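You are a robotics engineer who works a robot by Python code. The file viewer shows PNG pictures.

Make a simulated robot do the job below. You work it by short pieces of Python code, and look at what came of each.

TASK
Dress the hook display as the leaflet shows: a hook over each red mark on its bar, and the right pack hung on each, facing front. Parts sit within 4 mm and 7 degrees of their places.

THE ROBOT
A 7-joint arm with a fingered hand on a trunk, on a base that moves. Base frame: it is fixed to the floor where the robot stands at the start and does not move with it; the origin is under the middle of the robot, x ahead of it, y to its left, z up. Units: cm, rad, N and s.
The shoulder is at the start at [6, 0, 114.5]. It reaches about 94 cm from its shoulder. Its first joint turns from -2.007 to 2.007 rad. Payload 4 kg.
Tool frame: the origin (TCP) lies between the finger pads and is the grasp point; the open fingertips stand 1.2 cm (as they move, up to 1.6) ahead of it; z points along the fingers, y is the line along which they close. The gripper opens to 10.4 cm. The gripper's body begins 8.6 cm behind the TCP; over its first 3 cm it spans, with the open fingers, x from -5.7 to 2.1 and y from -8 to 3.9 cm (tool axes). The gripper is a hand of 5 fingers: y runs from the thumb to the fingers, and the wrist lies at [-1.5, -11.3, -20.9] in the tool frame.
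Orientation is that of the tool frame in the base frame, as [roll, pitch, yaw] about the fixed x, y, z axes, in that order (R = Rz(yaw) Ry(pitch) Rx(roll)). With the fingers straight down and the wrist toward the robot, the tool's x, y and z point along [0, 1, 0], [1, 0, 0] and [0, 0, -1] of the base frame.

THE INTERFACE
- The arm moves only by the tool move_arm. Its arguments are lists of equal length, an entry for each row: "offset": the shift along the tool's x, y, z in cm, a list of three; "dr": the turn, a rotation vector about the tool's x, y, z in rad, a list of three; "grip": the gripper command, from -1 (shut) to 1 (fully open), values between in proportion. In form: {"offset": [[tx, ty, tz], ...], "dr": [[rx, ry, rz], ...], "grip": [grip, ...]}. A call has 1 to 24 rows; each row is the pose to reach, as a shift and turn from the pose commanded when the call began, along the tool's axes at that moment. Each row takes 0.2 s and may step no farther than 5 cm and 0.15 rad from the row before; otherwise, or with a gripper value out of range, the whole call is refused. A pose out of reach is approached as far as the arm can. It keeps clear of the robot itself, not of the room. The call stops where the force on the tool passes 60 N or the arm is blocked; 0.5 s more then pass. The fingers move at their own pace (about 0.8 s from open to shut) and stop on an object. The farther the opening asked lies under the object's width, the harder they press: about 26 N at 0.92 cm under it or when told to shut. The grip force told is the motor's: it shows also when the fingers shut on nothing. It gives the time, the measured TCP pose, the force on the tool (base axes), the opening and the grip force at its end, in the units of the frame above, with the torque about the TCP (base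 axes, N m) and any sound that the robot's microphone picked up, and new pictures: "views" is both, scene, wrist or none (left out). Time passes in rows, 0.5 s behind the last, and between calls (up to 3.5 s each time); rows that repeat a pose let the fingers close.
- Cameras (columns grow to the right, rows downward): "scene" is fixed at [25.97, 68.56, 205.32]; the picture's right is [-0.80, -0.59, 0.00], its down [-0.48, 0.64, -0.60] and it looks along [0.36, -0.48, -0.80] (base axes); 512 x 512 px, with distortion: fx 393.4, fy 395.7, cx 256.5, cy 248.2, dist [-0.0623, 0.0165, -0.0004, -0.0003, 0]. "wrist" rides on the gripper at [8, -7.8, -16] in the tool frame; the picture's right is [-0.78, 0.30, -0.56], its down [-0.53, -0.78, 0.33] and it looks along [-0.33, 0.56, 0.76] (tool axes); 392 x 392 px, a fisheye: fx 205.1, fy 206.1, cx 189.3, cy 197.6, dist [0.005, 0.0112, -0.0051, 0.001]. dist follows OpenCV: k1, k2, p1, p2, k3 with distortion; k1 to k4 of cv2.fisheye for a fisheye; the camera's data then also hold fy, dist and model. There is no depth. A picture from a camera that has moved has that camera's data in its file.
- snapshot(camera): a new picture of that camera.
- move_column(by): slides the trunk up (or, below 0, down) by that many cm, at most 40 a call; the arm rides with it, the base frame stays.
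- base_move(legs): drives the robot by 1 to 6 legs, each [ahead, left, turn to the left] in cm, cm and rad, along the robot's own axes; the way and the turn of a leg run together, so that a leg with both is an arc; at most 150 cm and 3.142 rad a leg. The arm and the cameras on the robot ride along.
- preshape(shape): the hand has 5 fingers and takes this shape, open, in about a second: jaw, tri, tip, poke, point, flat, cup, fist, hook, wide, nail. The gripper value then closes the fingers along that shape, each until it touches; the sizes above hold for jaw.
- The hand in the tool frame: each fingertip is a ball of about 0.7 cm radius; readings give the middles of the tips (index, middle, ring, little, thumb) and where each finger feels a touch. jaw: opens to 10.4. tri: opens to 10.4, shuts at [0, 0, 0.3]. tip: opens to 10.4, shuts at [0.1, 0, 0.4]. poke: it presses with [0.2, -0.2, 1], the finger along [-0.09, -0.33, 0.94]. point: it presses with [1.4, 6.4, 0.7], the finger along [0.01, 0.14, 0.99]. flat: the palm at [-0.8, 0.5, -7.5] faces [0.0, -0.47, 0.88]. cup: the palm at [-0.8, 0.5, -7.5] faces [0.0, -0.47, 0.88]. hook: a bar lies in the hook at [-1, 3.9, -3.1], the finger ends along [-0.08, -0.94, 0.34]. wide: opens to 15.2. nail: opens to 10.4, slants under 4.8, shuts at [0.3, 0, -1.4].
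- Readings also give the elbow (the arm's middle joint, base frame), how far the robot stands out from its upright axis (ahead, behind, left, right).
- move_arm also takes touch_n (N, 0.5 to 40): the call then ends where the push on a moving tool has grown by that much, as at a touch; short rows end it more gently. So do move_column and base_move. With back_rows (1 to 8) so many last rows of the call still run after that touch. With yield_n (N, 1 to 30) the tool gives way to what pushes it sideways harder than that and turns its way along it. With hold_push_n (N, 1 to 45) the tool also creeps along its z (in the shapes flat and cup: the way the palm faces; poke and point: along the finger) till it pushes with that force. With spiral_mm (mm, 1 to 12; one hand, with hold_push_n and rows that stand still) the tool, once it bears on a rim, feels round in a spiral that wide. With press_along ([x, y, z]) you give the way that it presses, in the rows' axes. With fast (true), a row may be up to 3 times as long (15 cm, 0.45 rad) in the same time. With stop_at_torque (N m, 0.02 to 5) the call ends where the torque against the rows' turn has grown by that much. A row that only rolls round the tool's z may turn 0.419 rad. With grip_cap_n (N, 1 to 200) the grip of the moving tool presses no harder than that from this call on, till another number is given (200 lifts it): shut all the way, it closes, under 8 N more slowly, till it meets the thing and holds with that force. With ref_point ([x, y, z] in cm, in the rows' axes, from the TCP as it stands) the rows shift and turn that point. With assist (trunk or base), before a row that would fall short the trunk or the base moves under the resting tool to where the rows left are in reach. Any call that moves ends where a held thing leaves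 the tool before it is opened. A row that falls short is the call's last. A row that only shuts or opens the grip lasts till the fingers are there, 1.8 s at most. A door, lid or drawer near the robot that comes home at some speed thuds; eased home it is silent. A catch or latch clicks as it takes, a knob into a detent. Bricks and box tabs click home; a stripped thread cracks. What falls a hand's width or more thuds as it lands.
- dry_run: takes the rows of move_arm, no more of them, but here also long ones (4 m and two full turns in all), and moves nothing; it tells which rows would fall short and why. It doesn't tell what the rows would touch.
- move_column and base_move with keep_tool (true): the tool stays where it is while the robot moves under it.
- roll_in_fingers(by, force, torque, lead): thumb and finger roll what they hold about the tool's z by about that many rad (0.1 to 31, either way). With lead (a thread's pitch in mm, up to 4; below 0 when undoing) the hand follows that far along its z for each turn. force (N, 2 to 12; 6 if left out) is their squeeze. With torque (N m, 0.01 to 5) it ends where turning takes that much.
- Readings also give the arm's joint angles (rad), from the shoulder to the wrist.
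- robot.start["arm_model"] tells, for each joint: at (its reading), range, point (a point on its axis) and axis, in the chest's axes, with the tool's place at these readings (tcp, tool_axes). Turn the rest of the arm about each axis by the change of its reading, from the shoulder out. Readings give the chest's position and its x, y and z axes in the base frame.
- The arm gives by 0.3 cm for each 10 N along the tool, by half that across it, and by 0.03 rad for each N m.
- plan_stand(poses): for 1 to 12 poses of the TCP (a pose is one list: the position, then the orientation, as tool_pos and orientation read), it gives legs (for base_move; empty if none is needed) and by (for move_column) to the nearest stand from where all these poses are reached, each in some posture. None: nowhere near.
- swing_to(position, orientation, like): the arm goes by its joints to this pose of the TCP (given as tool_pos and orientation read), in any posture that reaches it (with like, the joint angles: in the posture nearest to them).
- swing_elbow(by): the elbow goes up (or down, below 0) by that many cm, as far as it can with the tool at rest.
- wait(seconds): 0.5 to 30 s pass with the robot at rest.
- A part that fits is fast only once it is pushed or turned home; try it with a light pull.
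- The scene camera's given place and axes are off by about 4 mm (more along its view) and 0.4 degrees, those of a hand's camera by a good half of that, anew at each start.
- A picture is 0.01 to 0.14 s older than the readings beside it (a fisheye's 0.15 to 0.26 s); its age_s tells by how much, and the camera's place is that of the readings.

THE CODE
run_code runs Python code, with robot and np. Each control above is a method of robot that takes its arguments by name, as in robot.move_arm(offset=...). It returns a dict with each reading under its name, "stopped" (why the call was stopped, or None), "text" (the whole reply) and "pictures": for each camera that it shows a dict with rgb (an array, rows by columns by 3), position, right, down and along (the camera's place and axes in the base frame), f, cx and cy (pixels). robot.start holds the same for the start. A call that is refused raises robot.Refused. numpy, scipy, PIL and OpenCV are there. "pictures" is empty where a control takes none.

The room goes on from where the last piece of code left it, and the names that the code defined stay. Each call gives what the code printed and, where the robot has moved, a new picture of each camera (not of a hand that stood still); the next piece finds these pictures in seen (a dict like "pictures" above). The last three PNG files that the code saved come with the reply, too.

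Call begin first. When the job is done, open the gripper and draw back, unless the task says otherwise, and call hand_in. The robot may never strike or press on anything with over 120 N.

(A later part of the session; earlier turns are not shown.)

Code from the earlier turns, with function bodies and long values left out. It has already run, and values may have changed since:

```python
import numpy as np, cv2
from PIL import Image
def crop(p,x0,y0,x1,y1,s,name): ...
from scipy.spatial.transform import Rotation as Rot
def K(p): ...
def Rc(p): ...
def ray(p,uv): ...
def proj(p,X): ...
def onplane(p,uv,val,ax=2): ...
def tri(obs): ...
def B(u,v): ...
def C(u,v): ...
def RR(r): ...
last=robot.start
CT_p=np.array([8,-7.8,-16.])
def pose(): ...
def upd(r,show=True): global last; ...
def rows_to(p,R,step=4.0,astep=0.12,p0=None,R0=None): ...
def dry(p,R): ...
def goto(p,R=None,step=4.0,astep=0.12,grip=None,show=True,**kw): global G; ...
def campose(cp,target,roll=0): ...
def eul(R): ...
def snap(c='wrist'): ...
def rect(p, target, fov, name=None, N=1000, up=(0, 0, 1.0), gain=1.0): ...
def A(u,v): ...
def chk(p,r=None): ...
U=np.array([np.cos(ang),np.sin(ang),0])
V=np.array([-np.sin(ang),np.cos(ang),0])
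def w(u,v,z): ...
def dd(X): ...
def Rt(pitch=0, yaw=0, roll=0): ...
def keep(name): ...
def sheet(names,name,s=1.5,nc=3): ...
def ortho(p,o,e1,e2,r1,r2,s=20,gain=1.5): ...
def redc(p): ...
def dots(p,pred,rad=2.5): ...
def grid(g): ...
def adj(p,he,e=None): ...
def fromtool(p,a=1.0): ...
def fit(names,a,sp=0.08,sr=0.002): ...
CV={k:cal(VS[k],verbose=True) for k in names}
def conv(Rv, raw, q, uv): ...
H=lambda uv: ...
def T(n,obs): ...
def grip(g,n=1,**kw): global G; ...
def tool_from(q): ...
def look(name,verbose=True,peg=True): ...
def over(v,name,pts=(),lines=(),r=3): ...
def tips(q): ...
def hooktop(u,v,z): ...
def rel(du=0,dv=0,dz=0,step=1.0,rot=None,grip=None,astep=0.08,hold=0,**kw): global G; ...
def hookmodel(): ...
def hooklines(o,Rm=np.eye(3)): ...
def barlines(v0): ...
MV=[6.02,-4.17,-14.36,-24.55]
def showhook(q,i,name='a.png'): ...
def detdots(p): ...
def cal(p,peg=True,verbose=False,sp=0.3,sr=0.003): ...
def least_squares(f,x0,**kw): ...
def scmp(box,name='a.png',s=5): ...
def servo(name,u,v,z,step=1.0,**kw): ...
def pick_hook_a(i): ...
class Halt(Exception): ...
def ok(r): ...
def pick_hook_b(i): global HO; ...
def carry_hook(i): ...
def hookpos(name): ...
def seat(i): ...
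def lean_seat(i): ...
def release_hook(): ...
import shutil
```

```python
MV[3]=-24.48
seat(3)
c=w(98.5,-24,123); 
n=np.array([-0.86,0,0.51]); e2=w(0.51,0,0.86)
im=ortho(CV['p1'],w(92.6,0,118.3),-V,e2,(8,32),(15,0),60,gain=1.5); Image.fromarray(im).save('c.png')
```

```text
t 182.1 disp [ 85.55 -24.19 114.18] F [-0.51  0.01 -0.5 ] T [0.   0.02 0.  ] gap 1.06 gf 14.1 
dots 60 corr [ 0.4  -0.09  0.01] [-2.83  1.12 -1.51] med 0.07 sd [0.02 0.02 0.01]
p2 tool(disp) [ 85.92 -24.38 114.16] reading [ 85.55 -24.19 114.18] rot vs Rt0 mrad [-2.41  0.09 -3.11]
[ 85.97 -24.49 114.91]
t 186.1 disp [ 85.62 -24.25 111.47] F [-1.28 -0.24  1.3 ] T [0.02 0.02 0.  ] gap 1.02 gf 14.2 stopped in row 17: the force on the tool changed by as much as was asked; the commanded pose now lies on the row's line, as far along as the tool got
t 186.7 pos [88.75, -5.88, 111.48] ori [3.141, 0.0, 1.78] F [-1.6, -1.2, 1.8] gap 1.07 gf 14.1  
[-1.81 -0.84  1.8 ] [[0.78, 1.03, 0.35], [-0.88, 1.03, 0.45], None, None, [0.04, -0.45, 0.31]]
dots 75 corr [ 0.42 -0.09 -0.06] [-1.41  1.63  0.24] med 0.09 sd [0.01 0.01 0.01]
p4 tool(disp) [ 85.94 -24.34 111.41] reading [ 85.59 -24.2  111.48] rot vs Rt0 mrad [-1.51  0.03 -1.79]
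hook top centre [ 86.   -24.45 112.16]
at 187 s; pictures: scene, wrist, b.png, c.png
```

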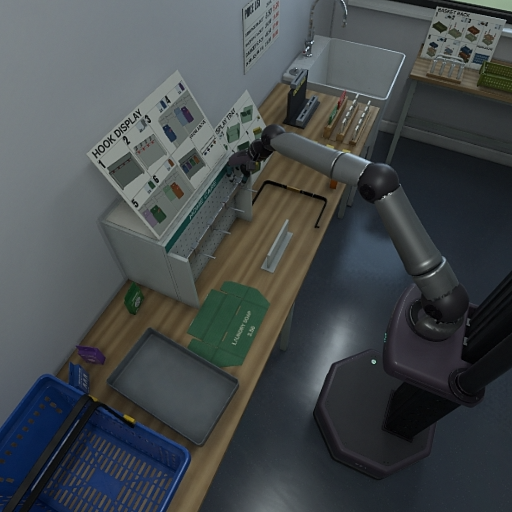

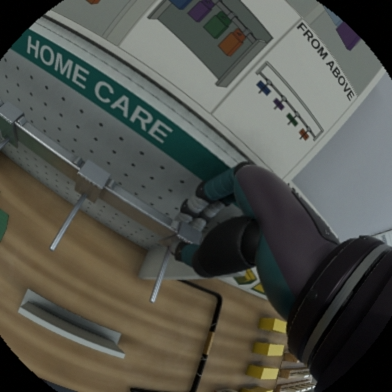

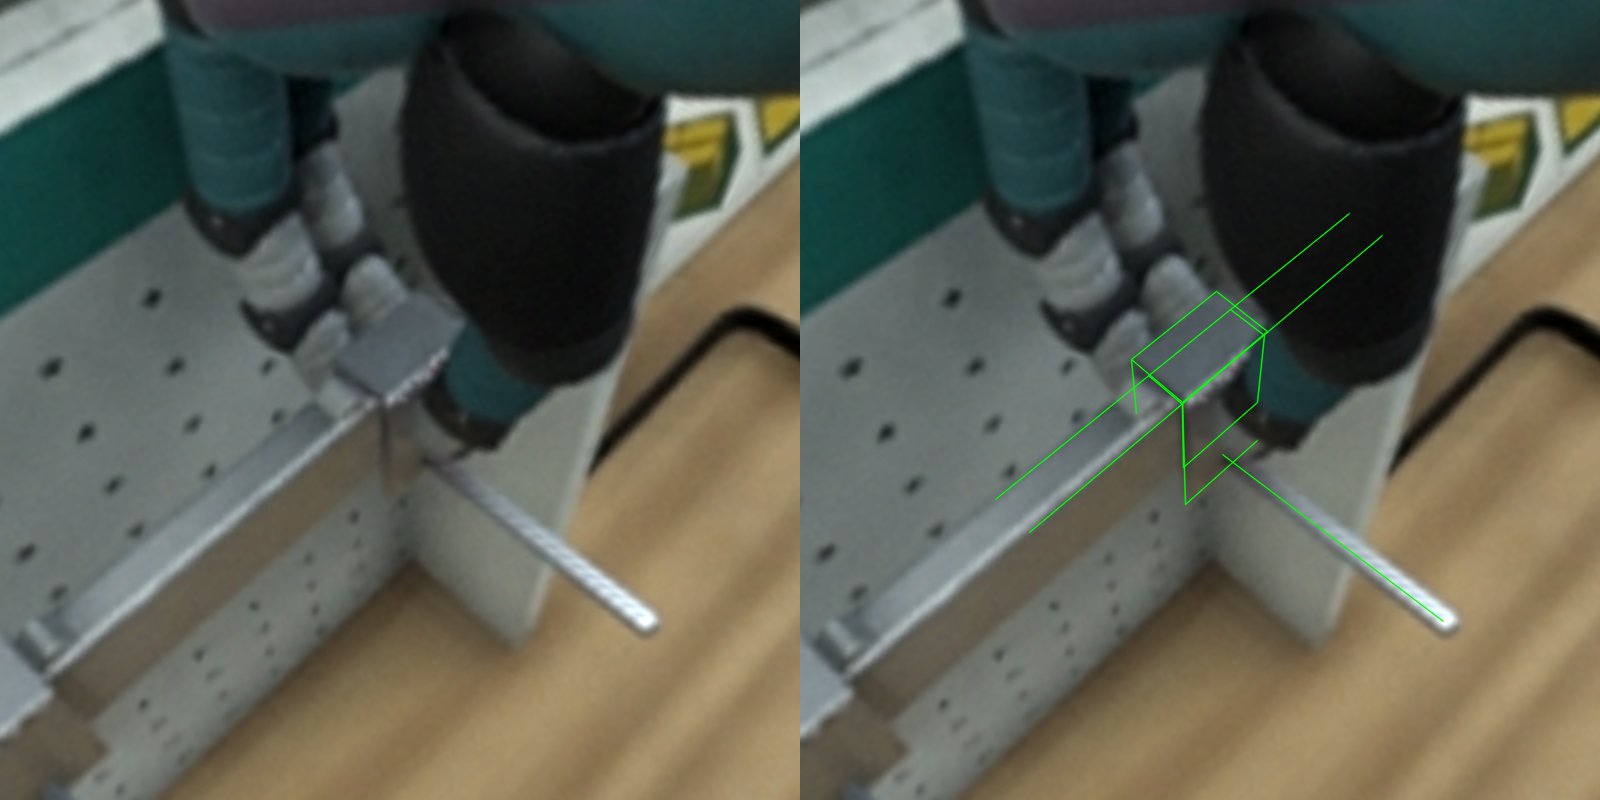

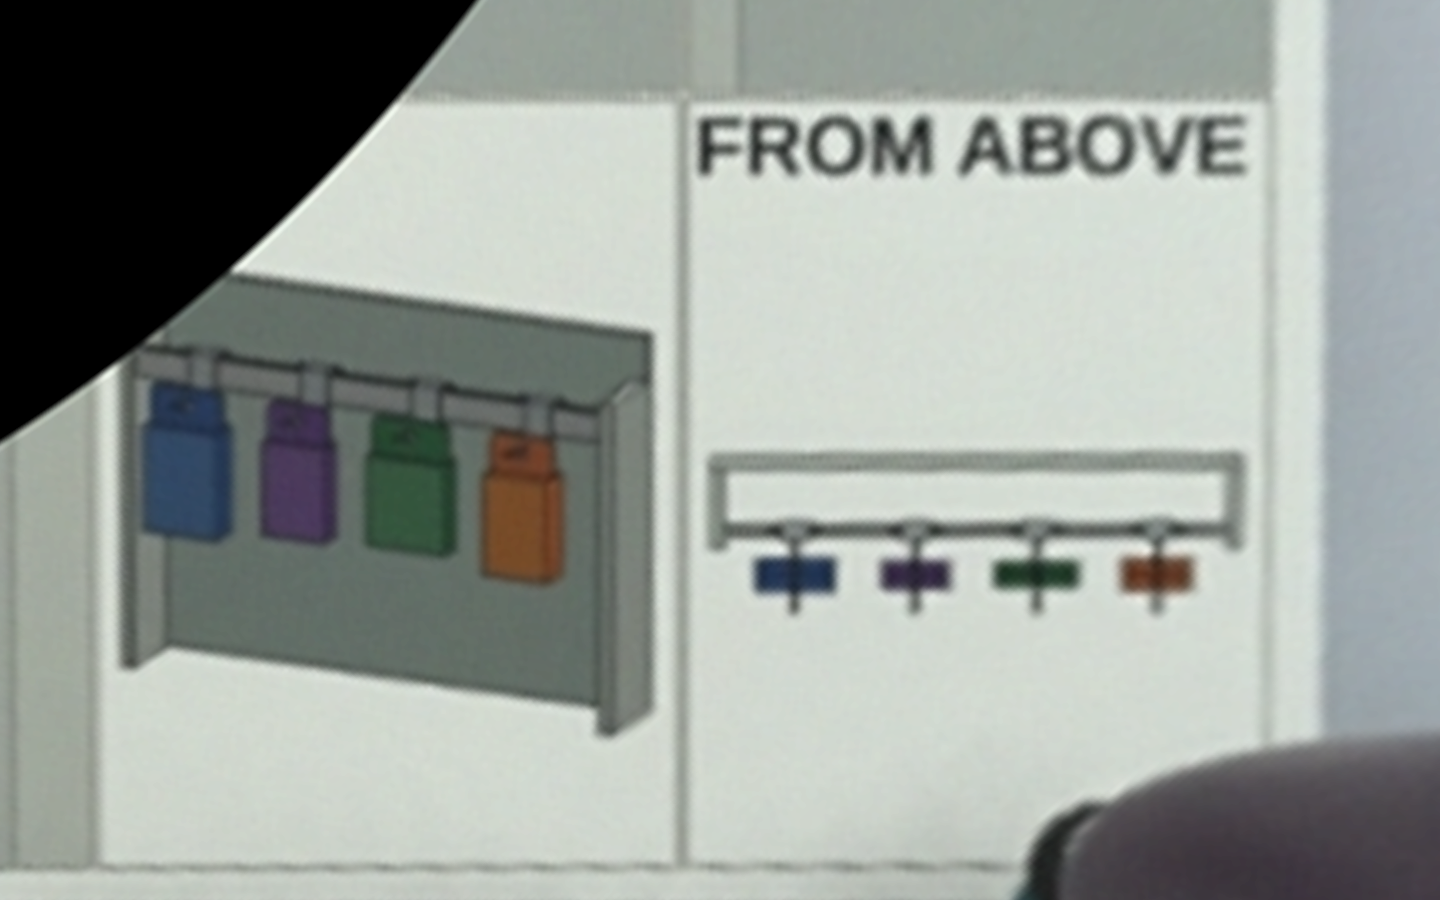

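```python
lean_seat(3); release_hook()
goto(w(70,-18,112),Rt(0.6)); q1=look('k2')
goto(w(70,-8,108),Rt(0.9,-0.2,0.5)); q2=look('k3')
ims=[]
for q in (q1,q2):
    v=rect(q,w(84,-9,109),85,gain=1.6,N=1500); L=[]
    for m in MV: L+=hooklines(np.array([85.87,m,112.15]))
    ims+=[v['rgb'][550:950],over(v,None,(),L)[550:950]]
Image.fromarray(np.vstack(ims)).save('b.png')
```

```text
t 187.8 disp [ 85.48 -24.13 111.47] F [ 0.15 -0.24  1.4 ] T [ 0.04 -0.02 -0.01] gap 1.12 gf 4.3 
t 189.6 disp [ 85.57 -24.21 111.55] F [-1.24 -0.04 -0.4 ] T [0.   0.01 0.  ] gap 1.21 gf 4.0 
[[1.01, 1.03, 0.42], [-0.84, 1.03, 0.34], None, None, [0.0, -0.55, 0.28]]
t 191.1 disp [ 85.46 -24.2  111.32] F [ 1.21 -0.56  0.1 ] T [ 0.02  0.01 -0.03] gap 1.2 gf 4.0 stopped in row 5: the force on the tool changed by as much as was asked; the commanded pose now lies on the row's line, as far along as the tool got
t 191.7 pos [88.62, -5.9, 111.32] ori [2.983, 0.002, 1.777] F [1.2, -0.1, 0.5] gap 1.2 gf 4.0  
[ 1.15 -0.35  0.5 ] [[0.85, 1.0, 0.4], [-0.86, 0.97, 0.33], None, None, [0.0, -0.5, 0.41]]
dots 86 corr [ 0.38 -0.1  -0.01] [-2.08 -0.49 -1.01] med 0.07 sd [0.01 0.01 0.01]
p5 tool(disp) [ 85.82 -24.4  111.42] reading [ 85.46 -24.2  111.32] rot vs Rt0 mrad [  -5.06 -159.89   -4.35]
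t 193.1 pos [88.65, -5.93, 111.31] ori [2.981, 0.002, 1.777] F [-0.5, 0.9, -0.8] gap 2.27 gf 0.2  
None
t 194.8 disp [ 85.37 -24.39 114.24] F [ 0.01 -0.92 -0.2 ] T [-0.04 -0.01 -0.03] gap 2.27 gf 0.1 
t 195.9 disp [ 81.44 -24.13 116.08] F [ 0.66 -0.24 -0.3 ] T [ 0.01 -0.   -0.02] gap 2.27 gf 0.1 
t 197.4 pos [72.23, -3.38, 111.9] ori [2.542, -0.001, 1.782] F [-0.1, 0.0, -1.3] gap 2.27 gf 0.1  
dots 116 corr [ 0.22 -0.15  0.18] [-2.51  7.47 -1.95] med 0.04 sd [0.03 0.03 0.03]
k2 tool(disp) [ 70.07 -18.52 111.93] reading [ 69.95 -18.32 111.9 ] rot vs Rt0 mrad [  -0.42 -593.19    0.31]
t 199.4 pos [70.27, 6.93, 108.23] ori [2.306, -0.386, 1.25] F [0.4, -0.3, 0.0] gap 2.27 gf 0.0  
dots 113 corr [-0.01 -0.11  0.01] [-1.91  0.67  5.5 ] med 0.05 sd [0.03 0.03 0.03]
k3 tool(disp) [ 70.21  -7.9  108.22] reading [ 70.18  -7.83 108.23] rot vs Rt0 mrad [ 137.4  -907.24 -648.5 ]
at 199 s; pictures: scene, wrist, a.png, b.png
```

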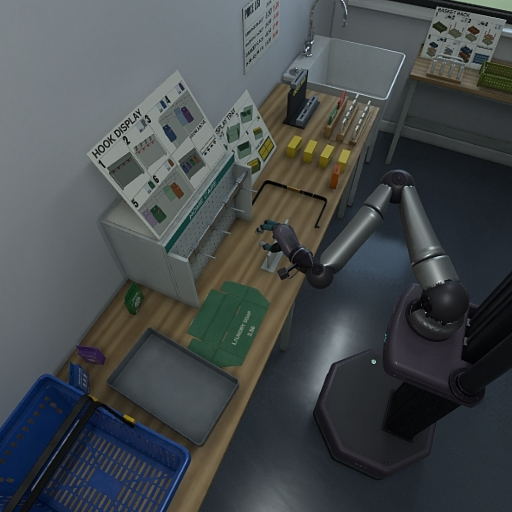

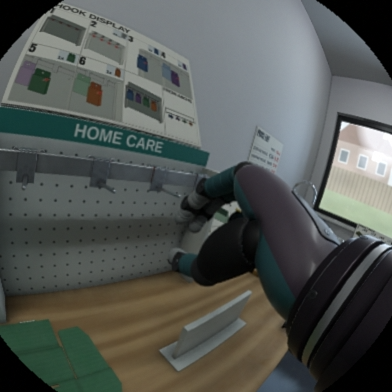

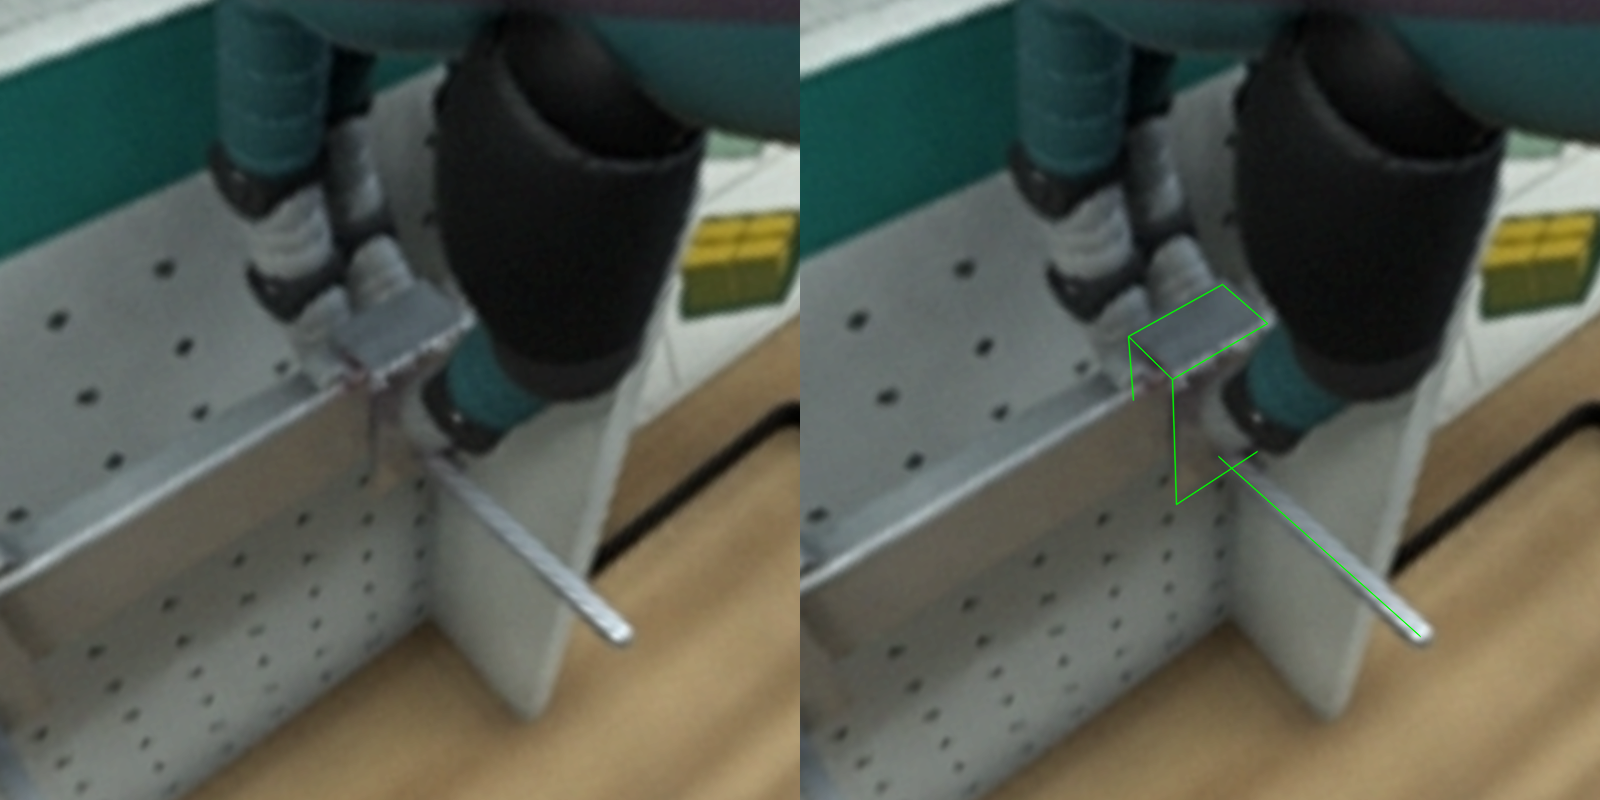

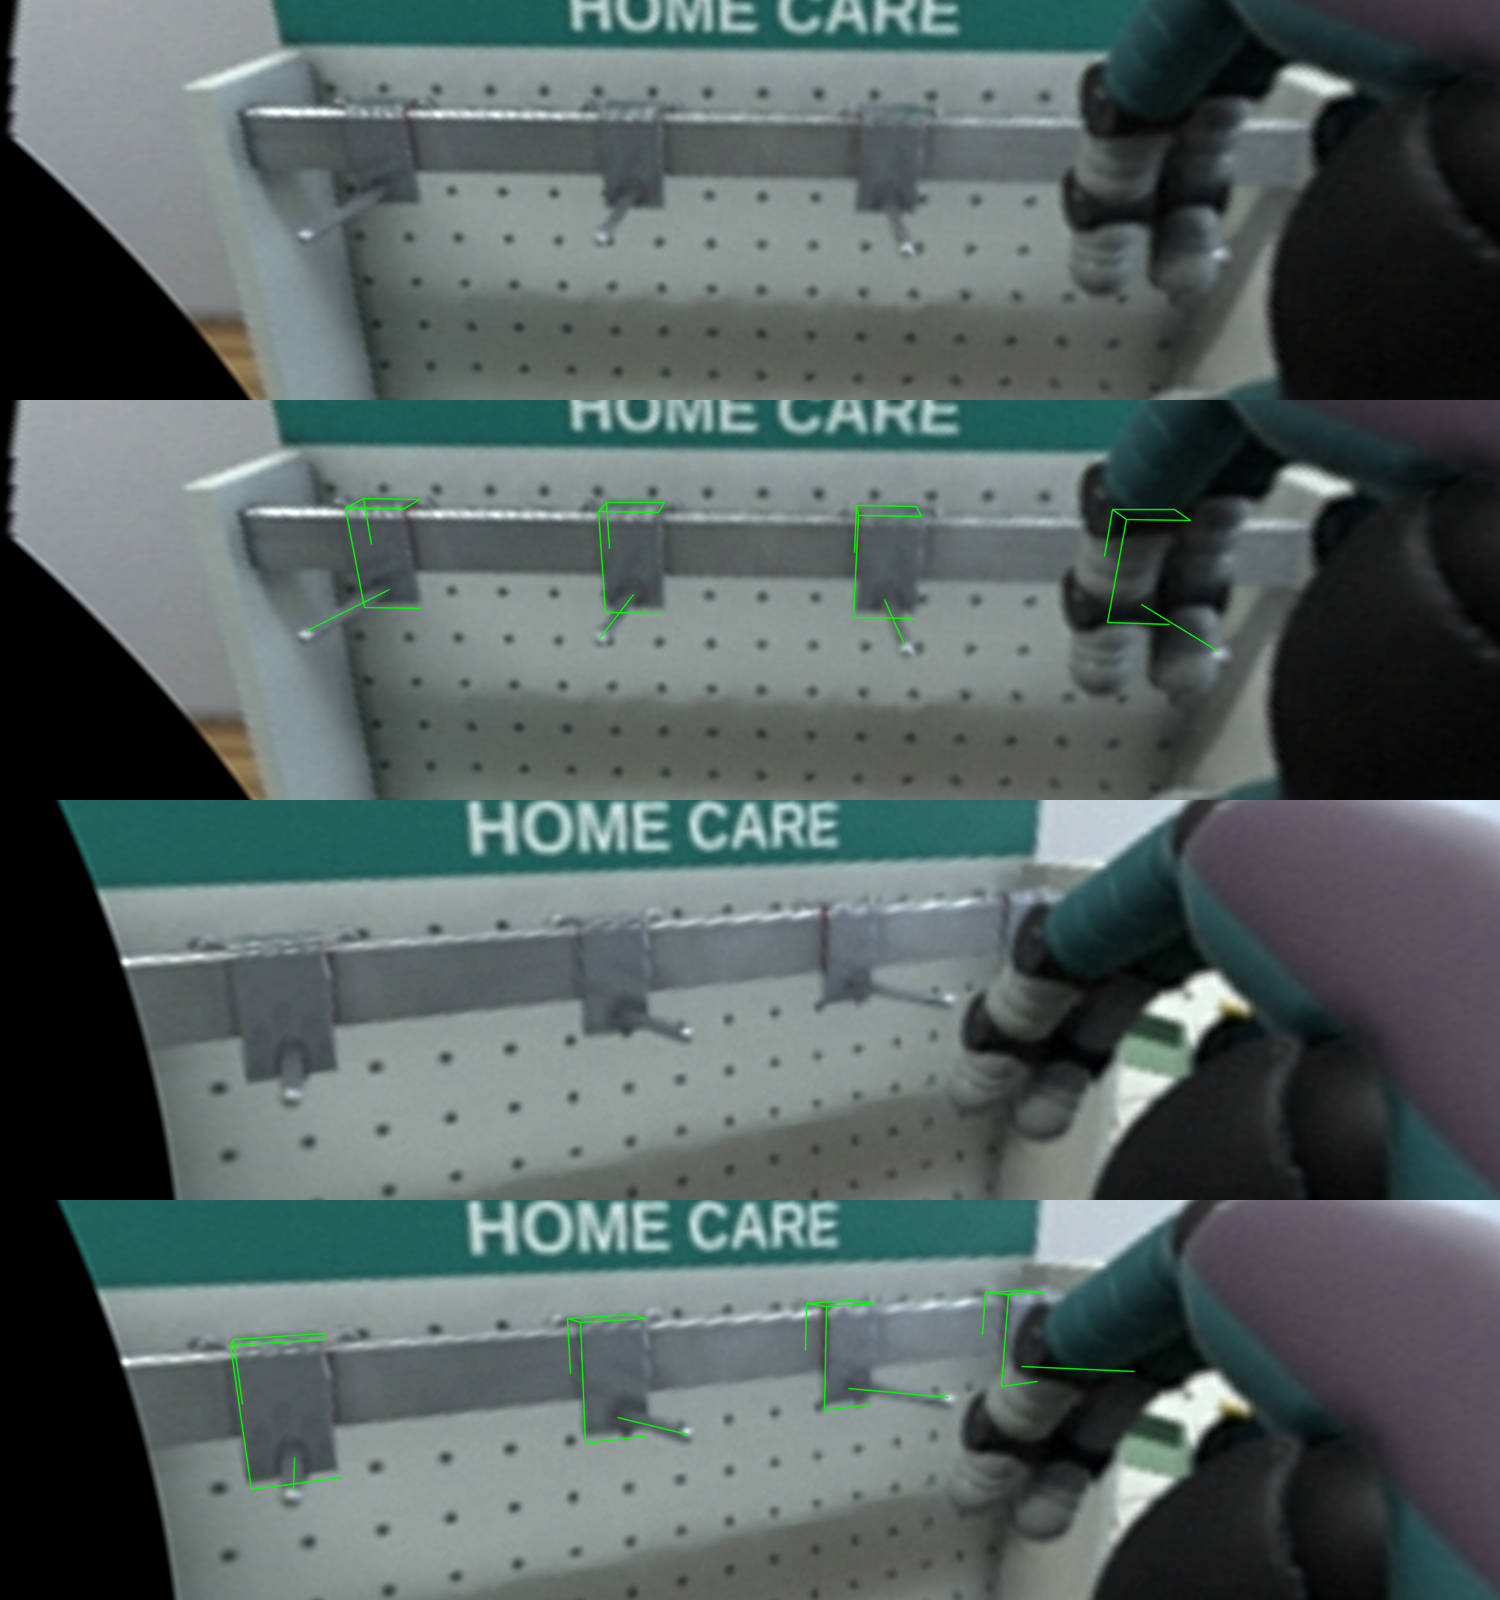

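```python
goto(w(60,-8,122),Rt(0.3))
r=upd(robot.base_move(legs=[[11,36,0]])); print(r['robot x, y, heading'],dd(r['tool_pos']))
goto(w(85,34,118),Rt(0.3)); q=look('s1',peg=False)
rect(q,w(104,38,90),80,'a.png',gain=1.6,N=1200);
```

```text
t 201.6 pos [60.29, 4.46, 121.95] ori [2.838, -0.002, 1.785] F [0.1, 0.0, -0.3] gap 2.27 gf 0.1  
t 204.2 pos [63.64, 41.79, 121.85] ori [2.839, -0.002, 1.773] F [-0.2, -0.3, 0.2] gap 2.27 gf 0.1  
[13.58, 36.99, 0.198] [ 70.94  27.65 121.85]
t 205.5 pos [75.8, 51.09, 118.0] ori [2.847, 0.004, 1.784] F [-0.8, 0.1, -0.2] gap 2.27 gf 0.0  
s1 tool(disp) [ 84.76  34.14 117.97] reading [ 84.77  34.21 118.  ] rot vs Rt0 mrad [  -3.74 -295.1     3.51]
at 206 s; pictures: scene, wrist, a.png
```

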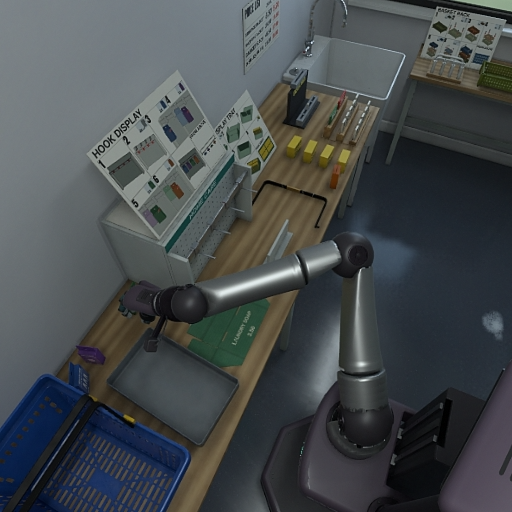

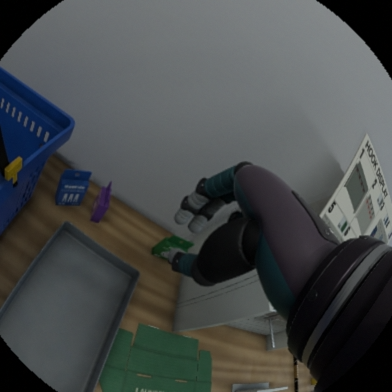

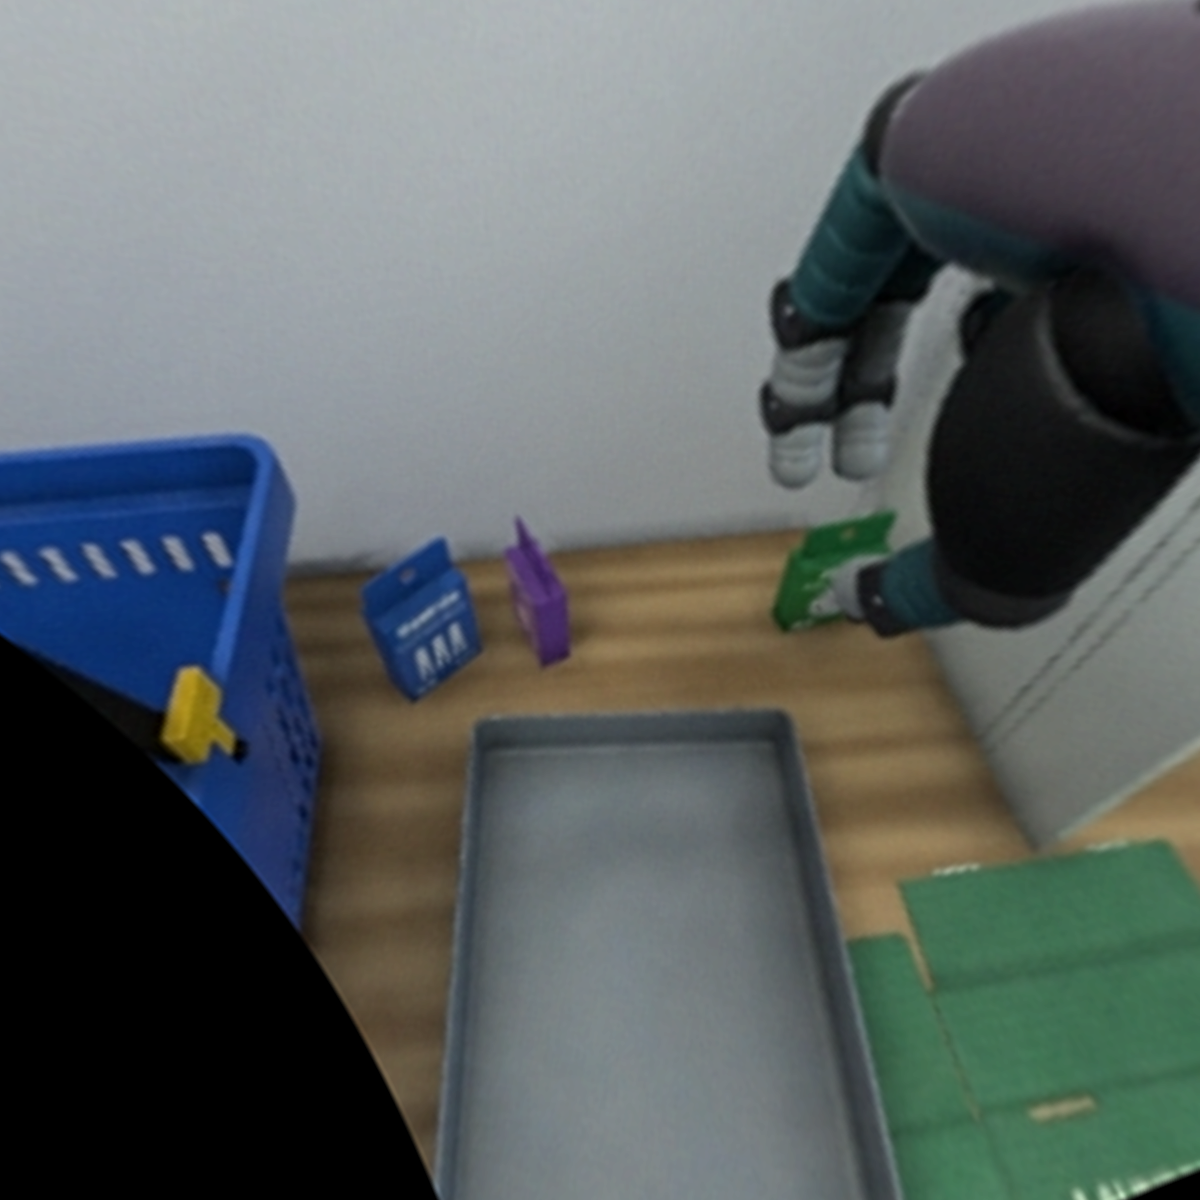

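```python
goto(w(98,26,112),Rt(0.0)); q=look('s2',peg=False); rect(q,w(104,44,90),55,'a.png',gain=1.7)
goto(w(92,42,108),Rt(0.2,-0.3)); q=look('s3',peg=False); rect(q,w(104,44,90),55,'b.png',gain=1.7)
goto(w(88,27,104),Rt(0.3,0.35)); q=look('s4',peg=False); rect(q,w(104,44,90),55,'c.png',gain=1.7);
```

```text
t 207.1 pos [90.74, 46.06, 112.05] ori [3.138, -0.006, 1.779] F [0.4, 0.7, 0.6] gap 2.27 gf 0.1  
s2 tool(disp) [ 98.3   26.16 112.06] reading [ 98.33  26.19 112.05] rot vs Rt0 mrad [ 5.39 -4.71 -1.12]
t 209.5 pos [81.46, 59.81, 108.11] ori [2.935, 0.003, 1.475] F [-0.5, 0.8, 0.4] gap 2.27 gf 0.1  
s3 tool(disp) [ 92.06  41.58 108.05] reading [ 92.12  41.57 108.11] rot vs Rt0 mrad [ -34.35 -204.48 -304.31]
t 211.2 pos [80.38, 44.88, 103.96] ori [2.844, -0.007, 2.136] F [0.0, 1.0, 0.3] gap 2.27 gf 0.0  
s4 tool(disp) [ 87.93  27.12 103.98] reading [ 87.95  27.19 103.96] rot vs Rt0 mrad [  58.99 -292.94  351.86]
at 211 s; pictures: scene, wrist, a.png, b.png, c.png
```

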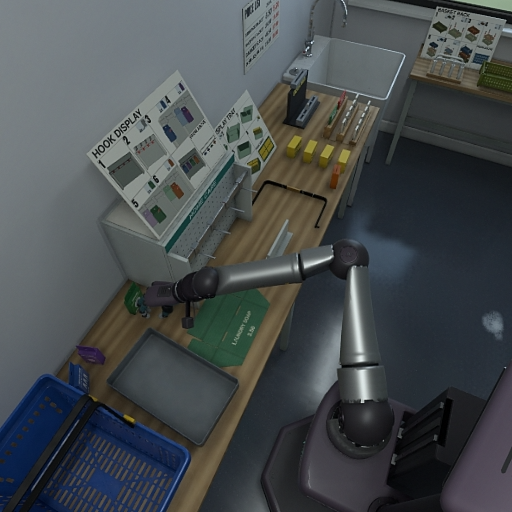

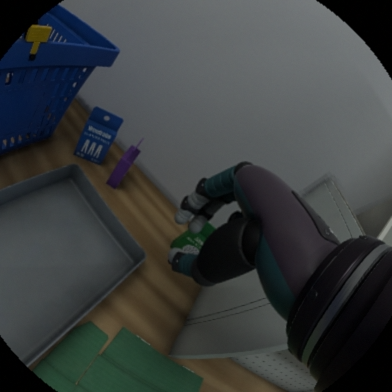

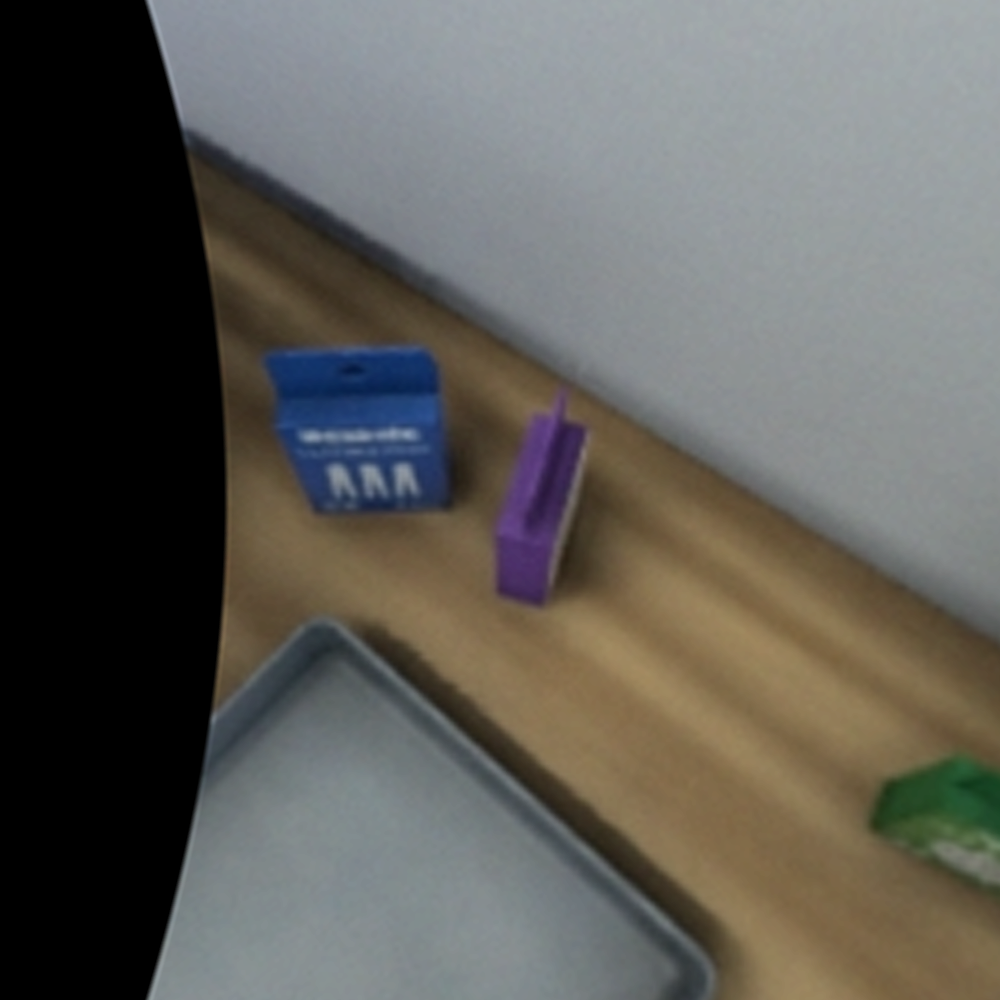

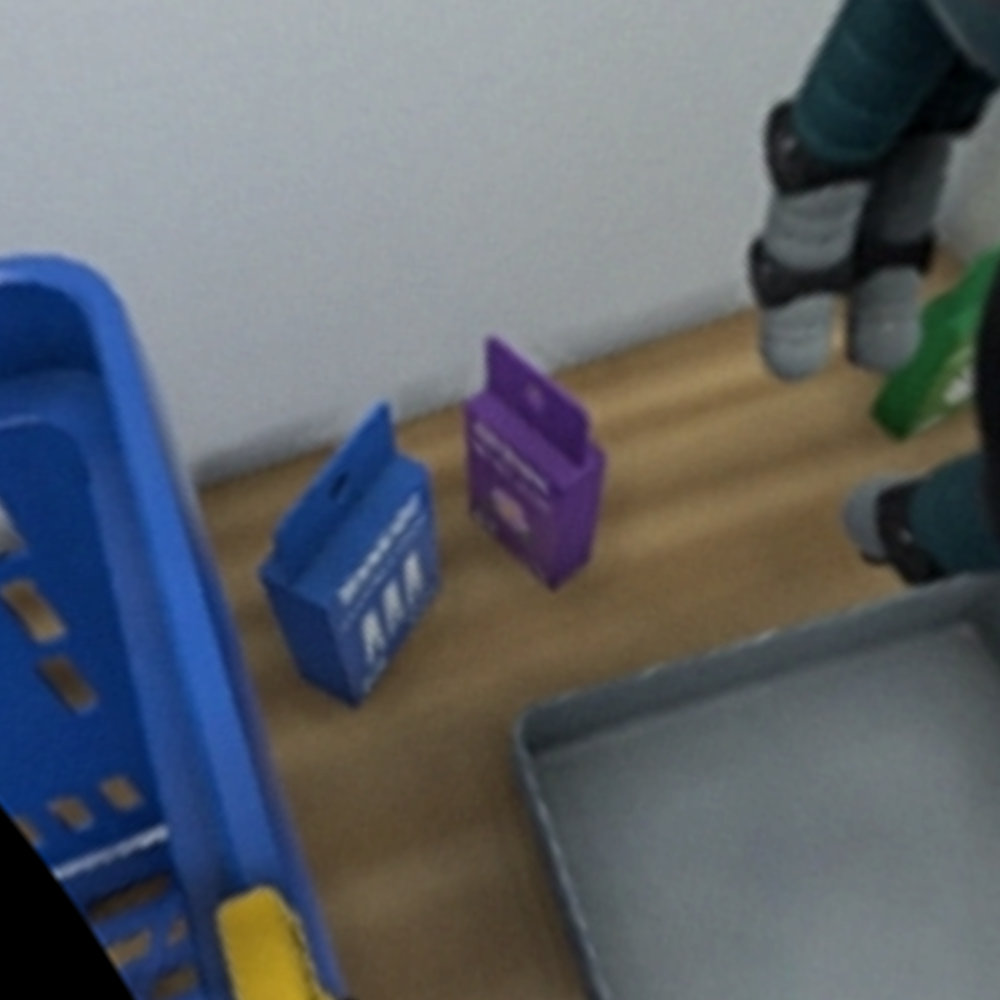

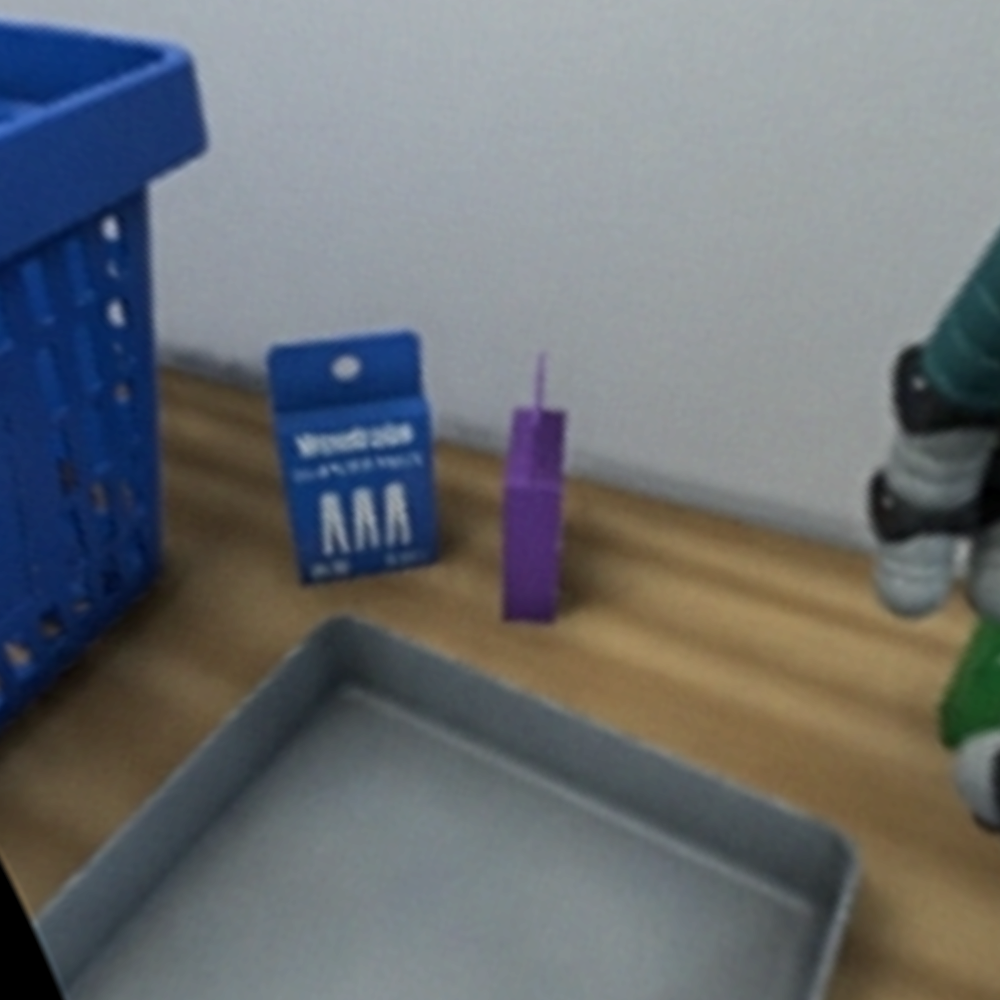

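```python
r1=rect(CV['s1'],w(104,38,90),80,N=1200); r2,r3,r4=[rect(CV[k],w(104,44,90),55) for k in ('s2','s3','s4')]
bl={}
bl['tabL']=T('tabL',[(r2,(265,352)),(r3,(274,533)),(r4,(268,347)),(r1,(364,586))])
bl['tabR']=T('tabR',[(r2,(430,346)),(r3,(386,402)),(r4,(416,331)),(r1,(443,537))])
bl['hole']=T('hole',[(r2,(352,371)),(r3,(340,485)),(r4,(346,367)),(r1,(408,575))])
bl['botFL']=T('botFL',[(r2,(315,515)),(r3,(354,706)),(r4,(303,585)),(r1,(413,701))])
bl['botFR']=T('botFR',[(r2,(451,508)),(r3,(440,589)),(r4,(438,563)),(r1,(482,647))])
T('topFL',[(r2,(281,425)),(r3,(327,604)),(r4,(279,430))])
T('topFR',[(r2,(444,421)),(r3,(432,473)),(r4,(432,414))])
T('P tab far',[(r2,(564,388)),(r3,(490,335)),(r4,(543,351)),(r1,(518,516))])
T('P tab near',[(r2,(533,505)),(r3,(587,411)),(r4,(536,425))])
T('P bot near F',[(r2,(497,597)),(r3,(554,590)),(r4,(503,620)),(r1,(543,667))])
T('P bot near B',[(r2,(546,605)),(r3,(588,562)),(r4,(555,623)),(r1,(570,655))])
T('P top near F',[(r2,(497,534)),(r3,(565,490)),(r4,(505,484))])
T('P top near B',[(r2,(556,541)),(r3,(607,457)),(r4,(562,486))])
T('P top far F',[(r2,(534,414)),(r3,(465,404)),(r4,(514,408))])
T('tray corner L',[(r2,(320,620)),(r3,(520,715)),(r4,(338,617)),(r1,(478,720))])
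T('tray corner R',[(r2,(712,968)),(r4,(855,845)),(r1,(790,711))])
T('basket rim corner',[(r3,(85,268)),(r4,(186,50)),(r1,(262,442))])
for uv in [(190,140),(600,400),(990,640)]: print('back edge',dd(onplane(r2,uv,84.5)))
for uv in [(170,540),(400,760),(740,1000)]: pass
for uv in [(270,455),(240,590),(200,740)]: print('rim',dd(onplane(r1,uv,107)))
```

```text
tabL [101.01  52.82  97.39] [1.95 2.07 4.73 2.69]
tabR [104.79  48.02  97.23] [5.74 5.21 4.23 0.54]
hole [102.82  50.39  96.04] [2.83 3.54 4.43 1.44]
botFL [99.84 52.18 85.27] [3.38 2.26 5.12 2.98]
botFR [103.87  47.04  85.23] [3.45 4.82 4.56 4.07]
topFL [99.86 52.04 94.13] [4.06 2.8  4.4 ]
topFR [103.84  46.92  93.87] [6.5  5.85 4.49]
P tab far [106.94  43.17  96.31] [2.15 1.23 2.87 0.35]
P tab near [102.33  41.42  96.  ] [3.22 5.1  7.1 ]
P bot near F [101.55  42.52  85.38] [3.09 1.54 4.55 2.18]
P bot near B [102.56  40.41  85.06] [2.69 3.29 3.19 1.97]
P top near F [101.51  42.48  93.16] [3.26 1.34 3.37]
P top near B [102.51  40.37  93.04] [6.21 5.53 3.7 ]
P top far F [106.75  44.37  93.16] [3.03 1.56 3.39]
tray corner L [95.31 46.97 89.65] [1.03 3.63 5.19 2.58]
tray corner R [93.61 26.81 89.33] [3.87 1.83 2.03]
basket rim corner [101.38  54.67 108.39] [6.21 2.05 3.81]
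back edge [114.18  74.21  84.5 ]
back edge [113.67  44.51  84.5 ]
back edge [113.61  22.6   84.5 ]
rim [102.27  55.06 107.  ]
rim [ 93.45  55.02 107.  ]
rim [ 86.31  55.24 107.  ]
at 211 s; pictures: none, as the robot has not moved
```

```python
im=ortho(CV['h1'],w(0,0,84.6),-V,U,(-15,45),(92,52),25); 
for vv in range(-40,15,5): cv2.putText(im,str(vv),(int((15-vv)*25),20),0,0.6,(255,255,0),1); cv2.line(im,(int((15-vv)*25),0),(int((15-vv)*25),1000),(255,255,0),1)
for uu in range(55,92,5): cv2.putText(im,str(uu),(0,int((92-uu)*25)),0,0.6,(255,255,0),1); cv2.line(im,(0,int((92-uu)*25)),(1500,int((92-uu)*25)),(255,255,0),1)
Image.fromarray(im).save('b.png')
def Rtop(yaw,lean=0,pitch=0):
    # fingers down, turned by yaw; lean>0 moves the hand body to the right (-x side)
    return Rt(pitch,yaw)@Rot.from_euler('y',lean).as_matrix()
Rb_=Rtop(np.radians(38),np.radians(15)); print('cam offset',dd(Rb_@CT_p),'z',dd(Rb_[:,2]))
goto(w(86,38,112),Rt(0.1,0.3))
r=upd(robot.base_move(legs=[[5,2,0.01]])); print(r['robot x, y, heading'],dd(r['tool_pos']))
dry(w(103.3,49.9,93),Rb_);
```

```text
cam offset [-8.35 -1.98 17.53] z [-0.16  0.2  -0.97]
t 212.6 pos [76.18, 54.88, 111.75] ori [3.041, -0.002, 2.074] F [0.4, 0.3, 0.4] gap 2.27 gf 0.1  
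t 213.9 pos [80.44, 58.51, 111.79] ori [3.042, -0.002, 2.084] F [-0.1, 0.4, 0.0] gap 2.27 gf 0.0  
[17.97, 40.08, 0.21] [ 90.85  40.51 111.79]
would fall short: row 3, 4 (row 3: joint 7 at its end (1 is at the shoulder); short by 4.1 cm and 0.07 rad; another posture of the arm reaches the last pose; with assist the robot looks for a place from which the rows are in reach)
fingertips at the last pose, as now bent (base frame): [[91.0, 72.4, 92.9], [92.4, 71.4, 92.4], [93.1, 67.4, 97.7], [94.0, 66.6, 98.1], [89.3, 69.0, 92.8]]
at 214 s; pictures: scene, wrist, b.png
```

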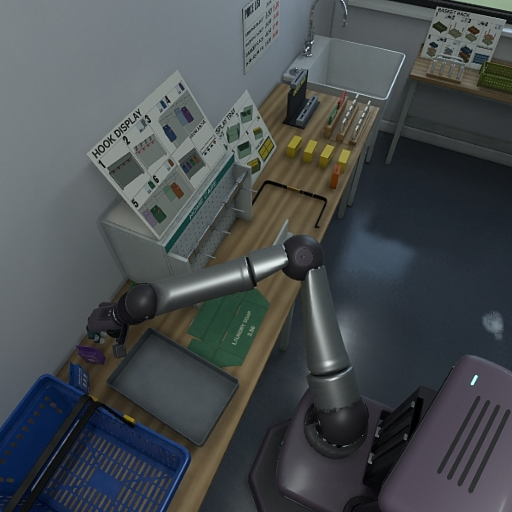

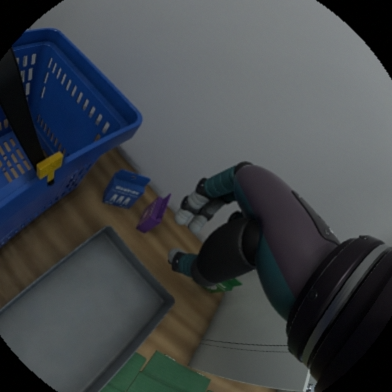

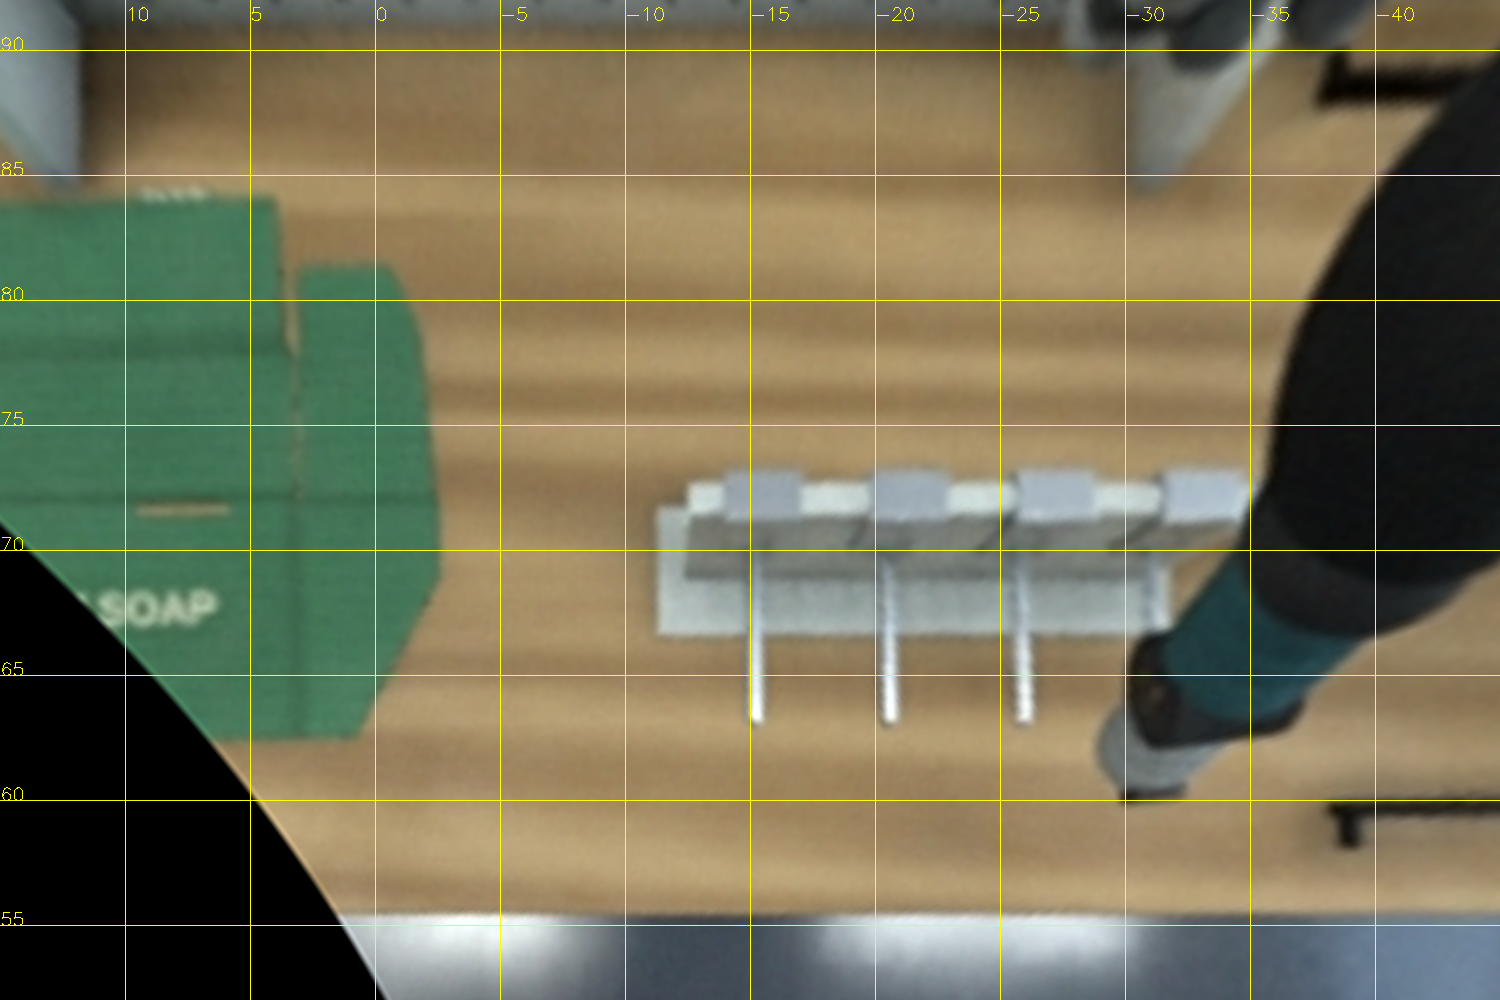

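```python
AM=robot.start['arm_model']; AT=np.array(AM['at']); RG=np.array(AM['range']); PT=np.array(AM['point']); AX=np.array(AM['axis']); AX/=np.linalg.norm(AX,axis=1)[:,None]
def chest(r=None):
    r=r or last; return np.array(r['chest position']),np.array(r['chest axes']).T
def fk(qq,ch=None):
    cp,cR=ch or chest()
    R=np.eye(3); t=np.zeros(3); pts=[]
    for i in range(7):
        pts.append(R@PT[i]+t)
        Ri=Rot.from_rotvec(AX[i]*(qq[i]-AT[i])).as_matrix()
        t=t+R@(PT[i]-Ri@PT[i]); R=R@Ri
    return cp+cR@(R@np.array(AM['tcp'])+t),cR@R@np.array(AM['tool_axes']).T,cp+np.array(pts)@cR.T
print(last['joint angles'],dd(fk(last['joint angles'])[0]),dd(last['tool_pos']),dd(last['chest position']))
def ik(p,R,q0,ch=None,wq=0.02):
    q0=np.clip(np.array(q0,float),RG[:,0]+0.02,RG[:,1]-0.02)
    def f(x):
        a,b,_=fk(x,ch); return np.r_[a-p,30*Rot.from_matrix(b@R.T).as_rotvec(),wq*(x-q0)]
    s=least_squares(f,q0,bounds=(RG[:,0]+.01,RG[:,1]-.01)); return s.x,np.linalg.norm(s.fun[:6])
def iks(p,R,ch=None,n=14):
    rng=np.random.default_rng(0); out=[]
    for _ in range(n):
        q0=np.r_[rng.uniform(-1,1),0.7,rng.uniform(-.8,.8),1.2,rng.uniform(-2.5,2.5),rng.uniform(-1.5,1.5),rng.uniform(-2.5,2.5)]
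        x,e=ik(p,R,q0,ch)
        if e<0.1: out.append(x)
    for x in sorted(out,key=lambda x:x[4]): print(x,'elbow',dd(fk(x,ch)[2][3]))
    return out
iks(w(103.3,49.9,93),Rb_);
```

```text
[0.848, 0.979, 1.438, 1.597, 1.808, -0.764, -2.606] [ 90.85  40.54 111.95] [ 90.85  40.51 111.79] [ 26.12  35.26 116.53]
[-0.12  1.32 -0.27  0.62 -2.13 -0.97  2.16] elbow [ 65.81  39.17 125.01]
[-0.34  1.6  -1.49  0.62 -0.94 -1.32  2.18] elbow [ 65.01  47.07 115.45]
[ 0.25  1.5   1.16  0.62 -0.65  0.89 -0.49] elbow [ 65.9   26.6  119.01]
[ 0.22  1.45  0.97  0.62 -0.43  0.86 -0.55] elbow [ 65.97  27.61 120.79]
[ 0.11  1.35  0.47  0.62  0.18  0.84 -0.75] elbow [ 66.03  31.64 124.25]
[ 0.01  1.32  0.15  0.62  0.56  0.88 -0.87] elbow [ 65.97  34.87 125.26]
[-0.11  1.32 -0.24  0.62  0.98  0.96 -0.97] elbow [ 65.83  38.83 125.09]
[-0.13  1.33 -0.33  0.62  1.08  0.98 -0.99] elbow [ 65.78  39.82 124.81]
[-0.21  1.37 -0.6   0.62  1.34  1.06 -1.02] elbow [ 65.63  42.31 123.59]
[-0.22  1.37 -0.64  0.62  1.39  1.07 -1.03] elbow [ 65.6   42.7  123.32]
[ 0.25  1.51  1.19  0.62  2.45 -0.9   2.67] elbow [ 65.89  26.47 118.71]
[ 0.2   1.42  0.86  0.62  2.85 -0.85  2.55] elbow [ 66.    28.39 121.78]
[ 0.2   1.42  0.86  0.62  2.85 -0.85  2.55] elbow [ 66.    28.39 121.79]
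[ 0.2   1.42  0.86  0.62  2.85 -0.85  2.55] elbow [ 66.    28.39 121.79]
at 214 s; pictures: none, as the robot has not moved
```

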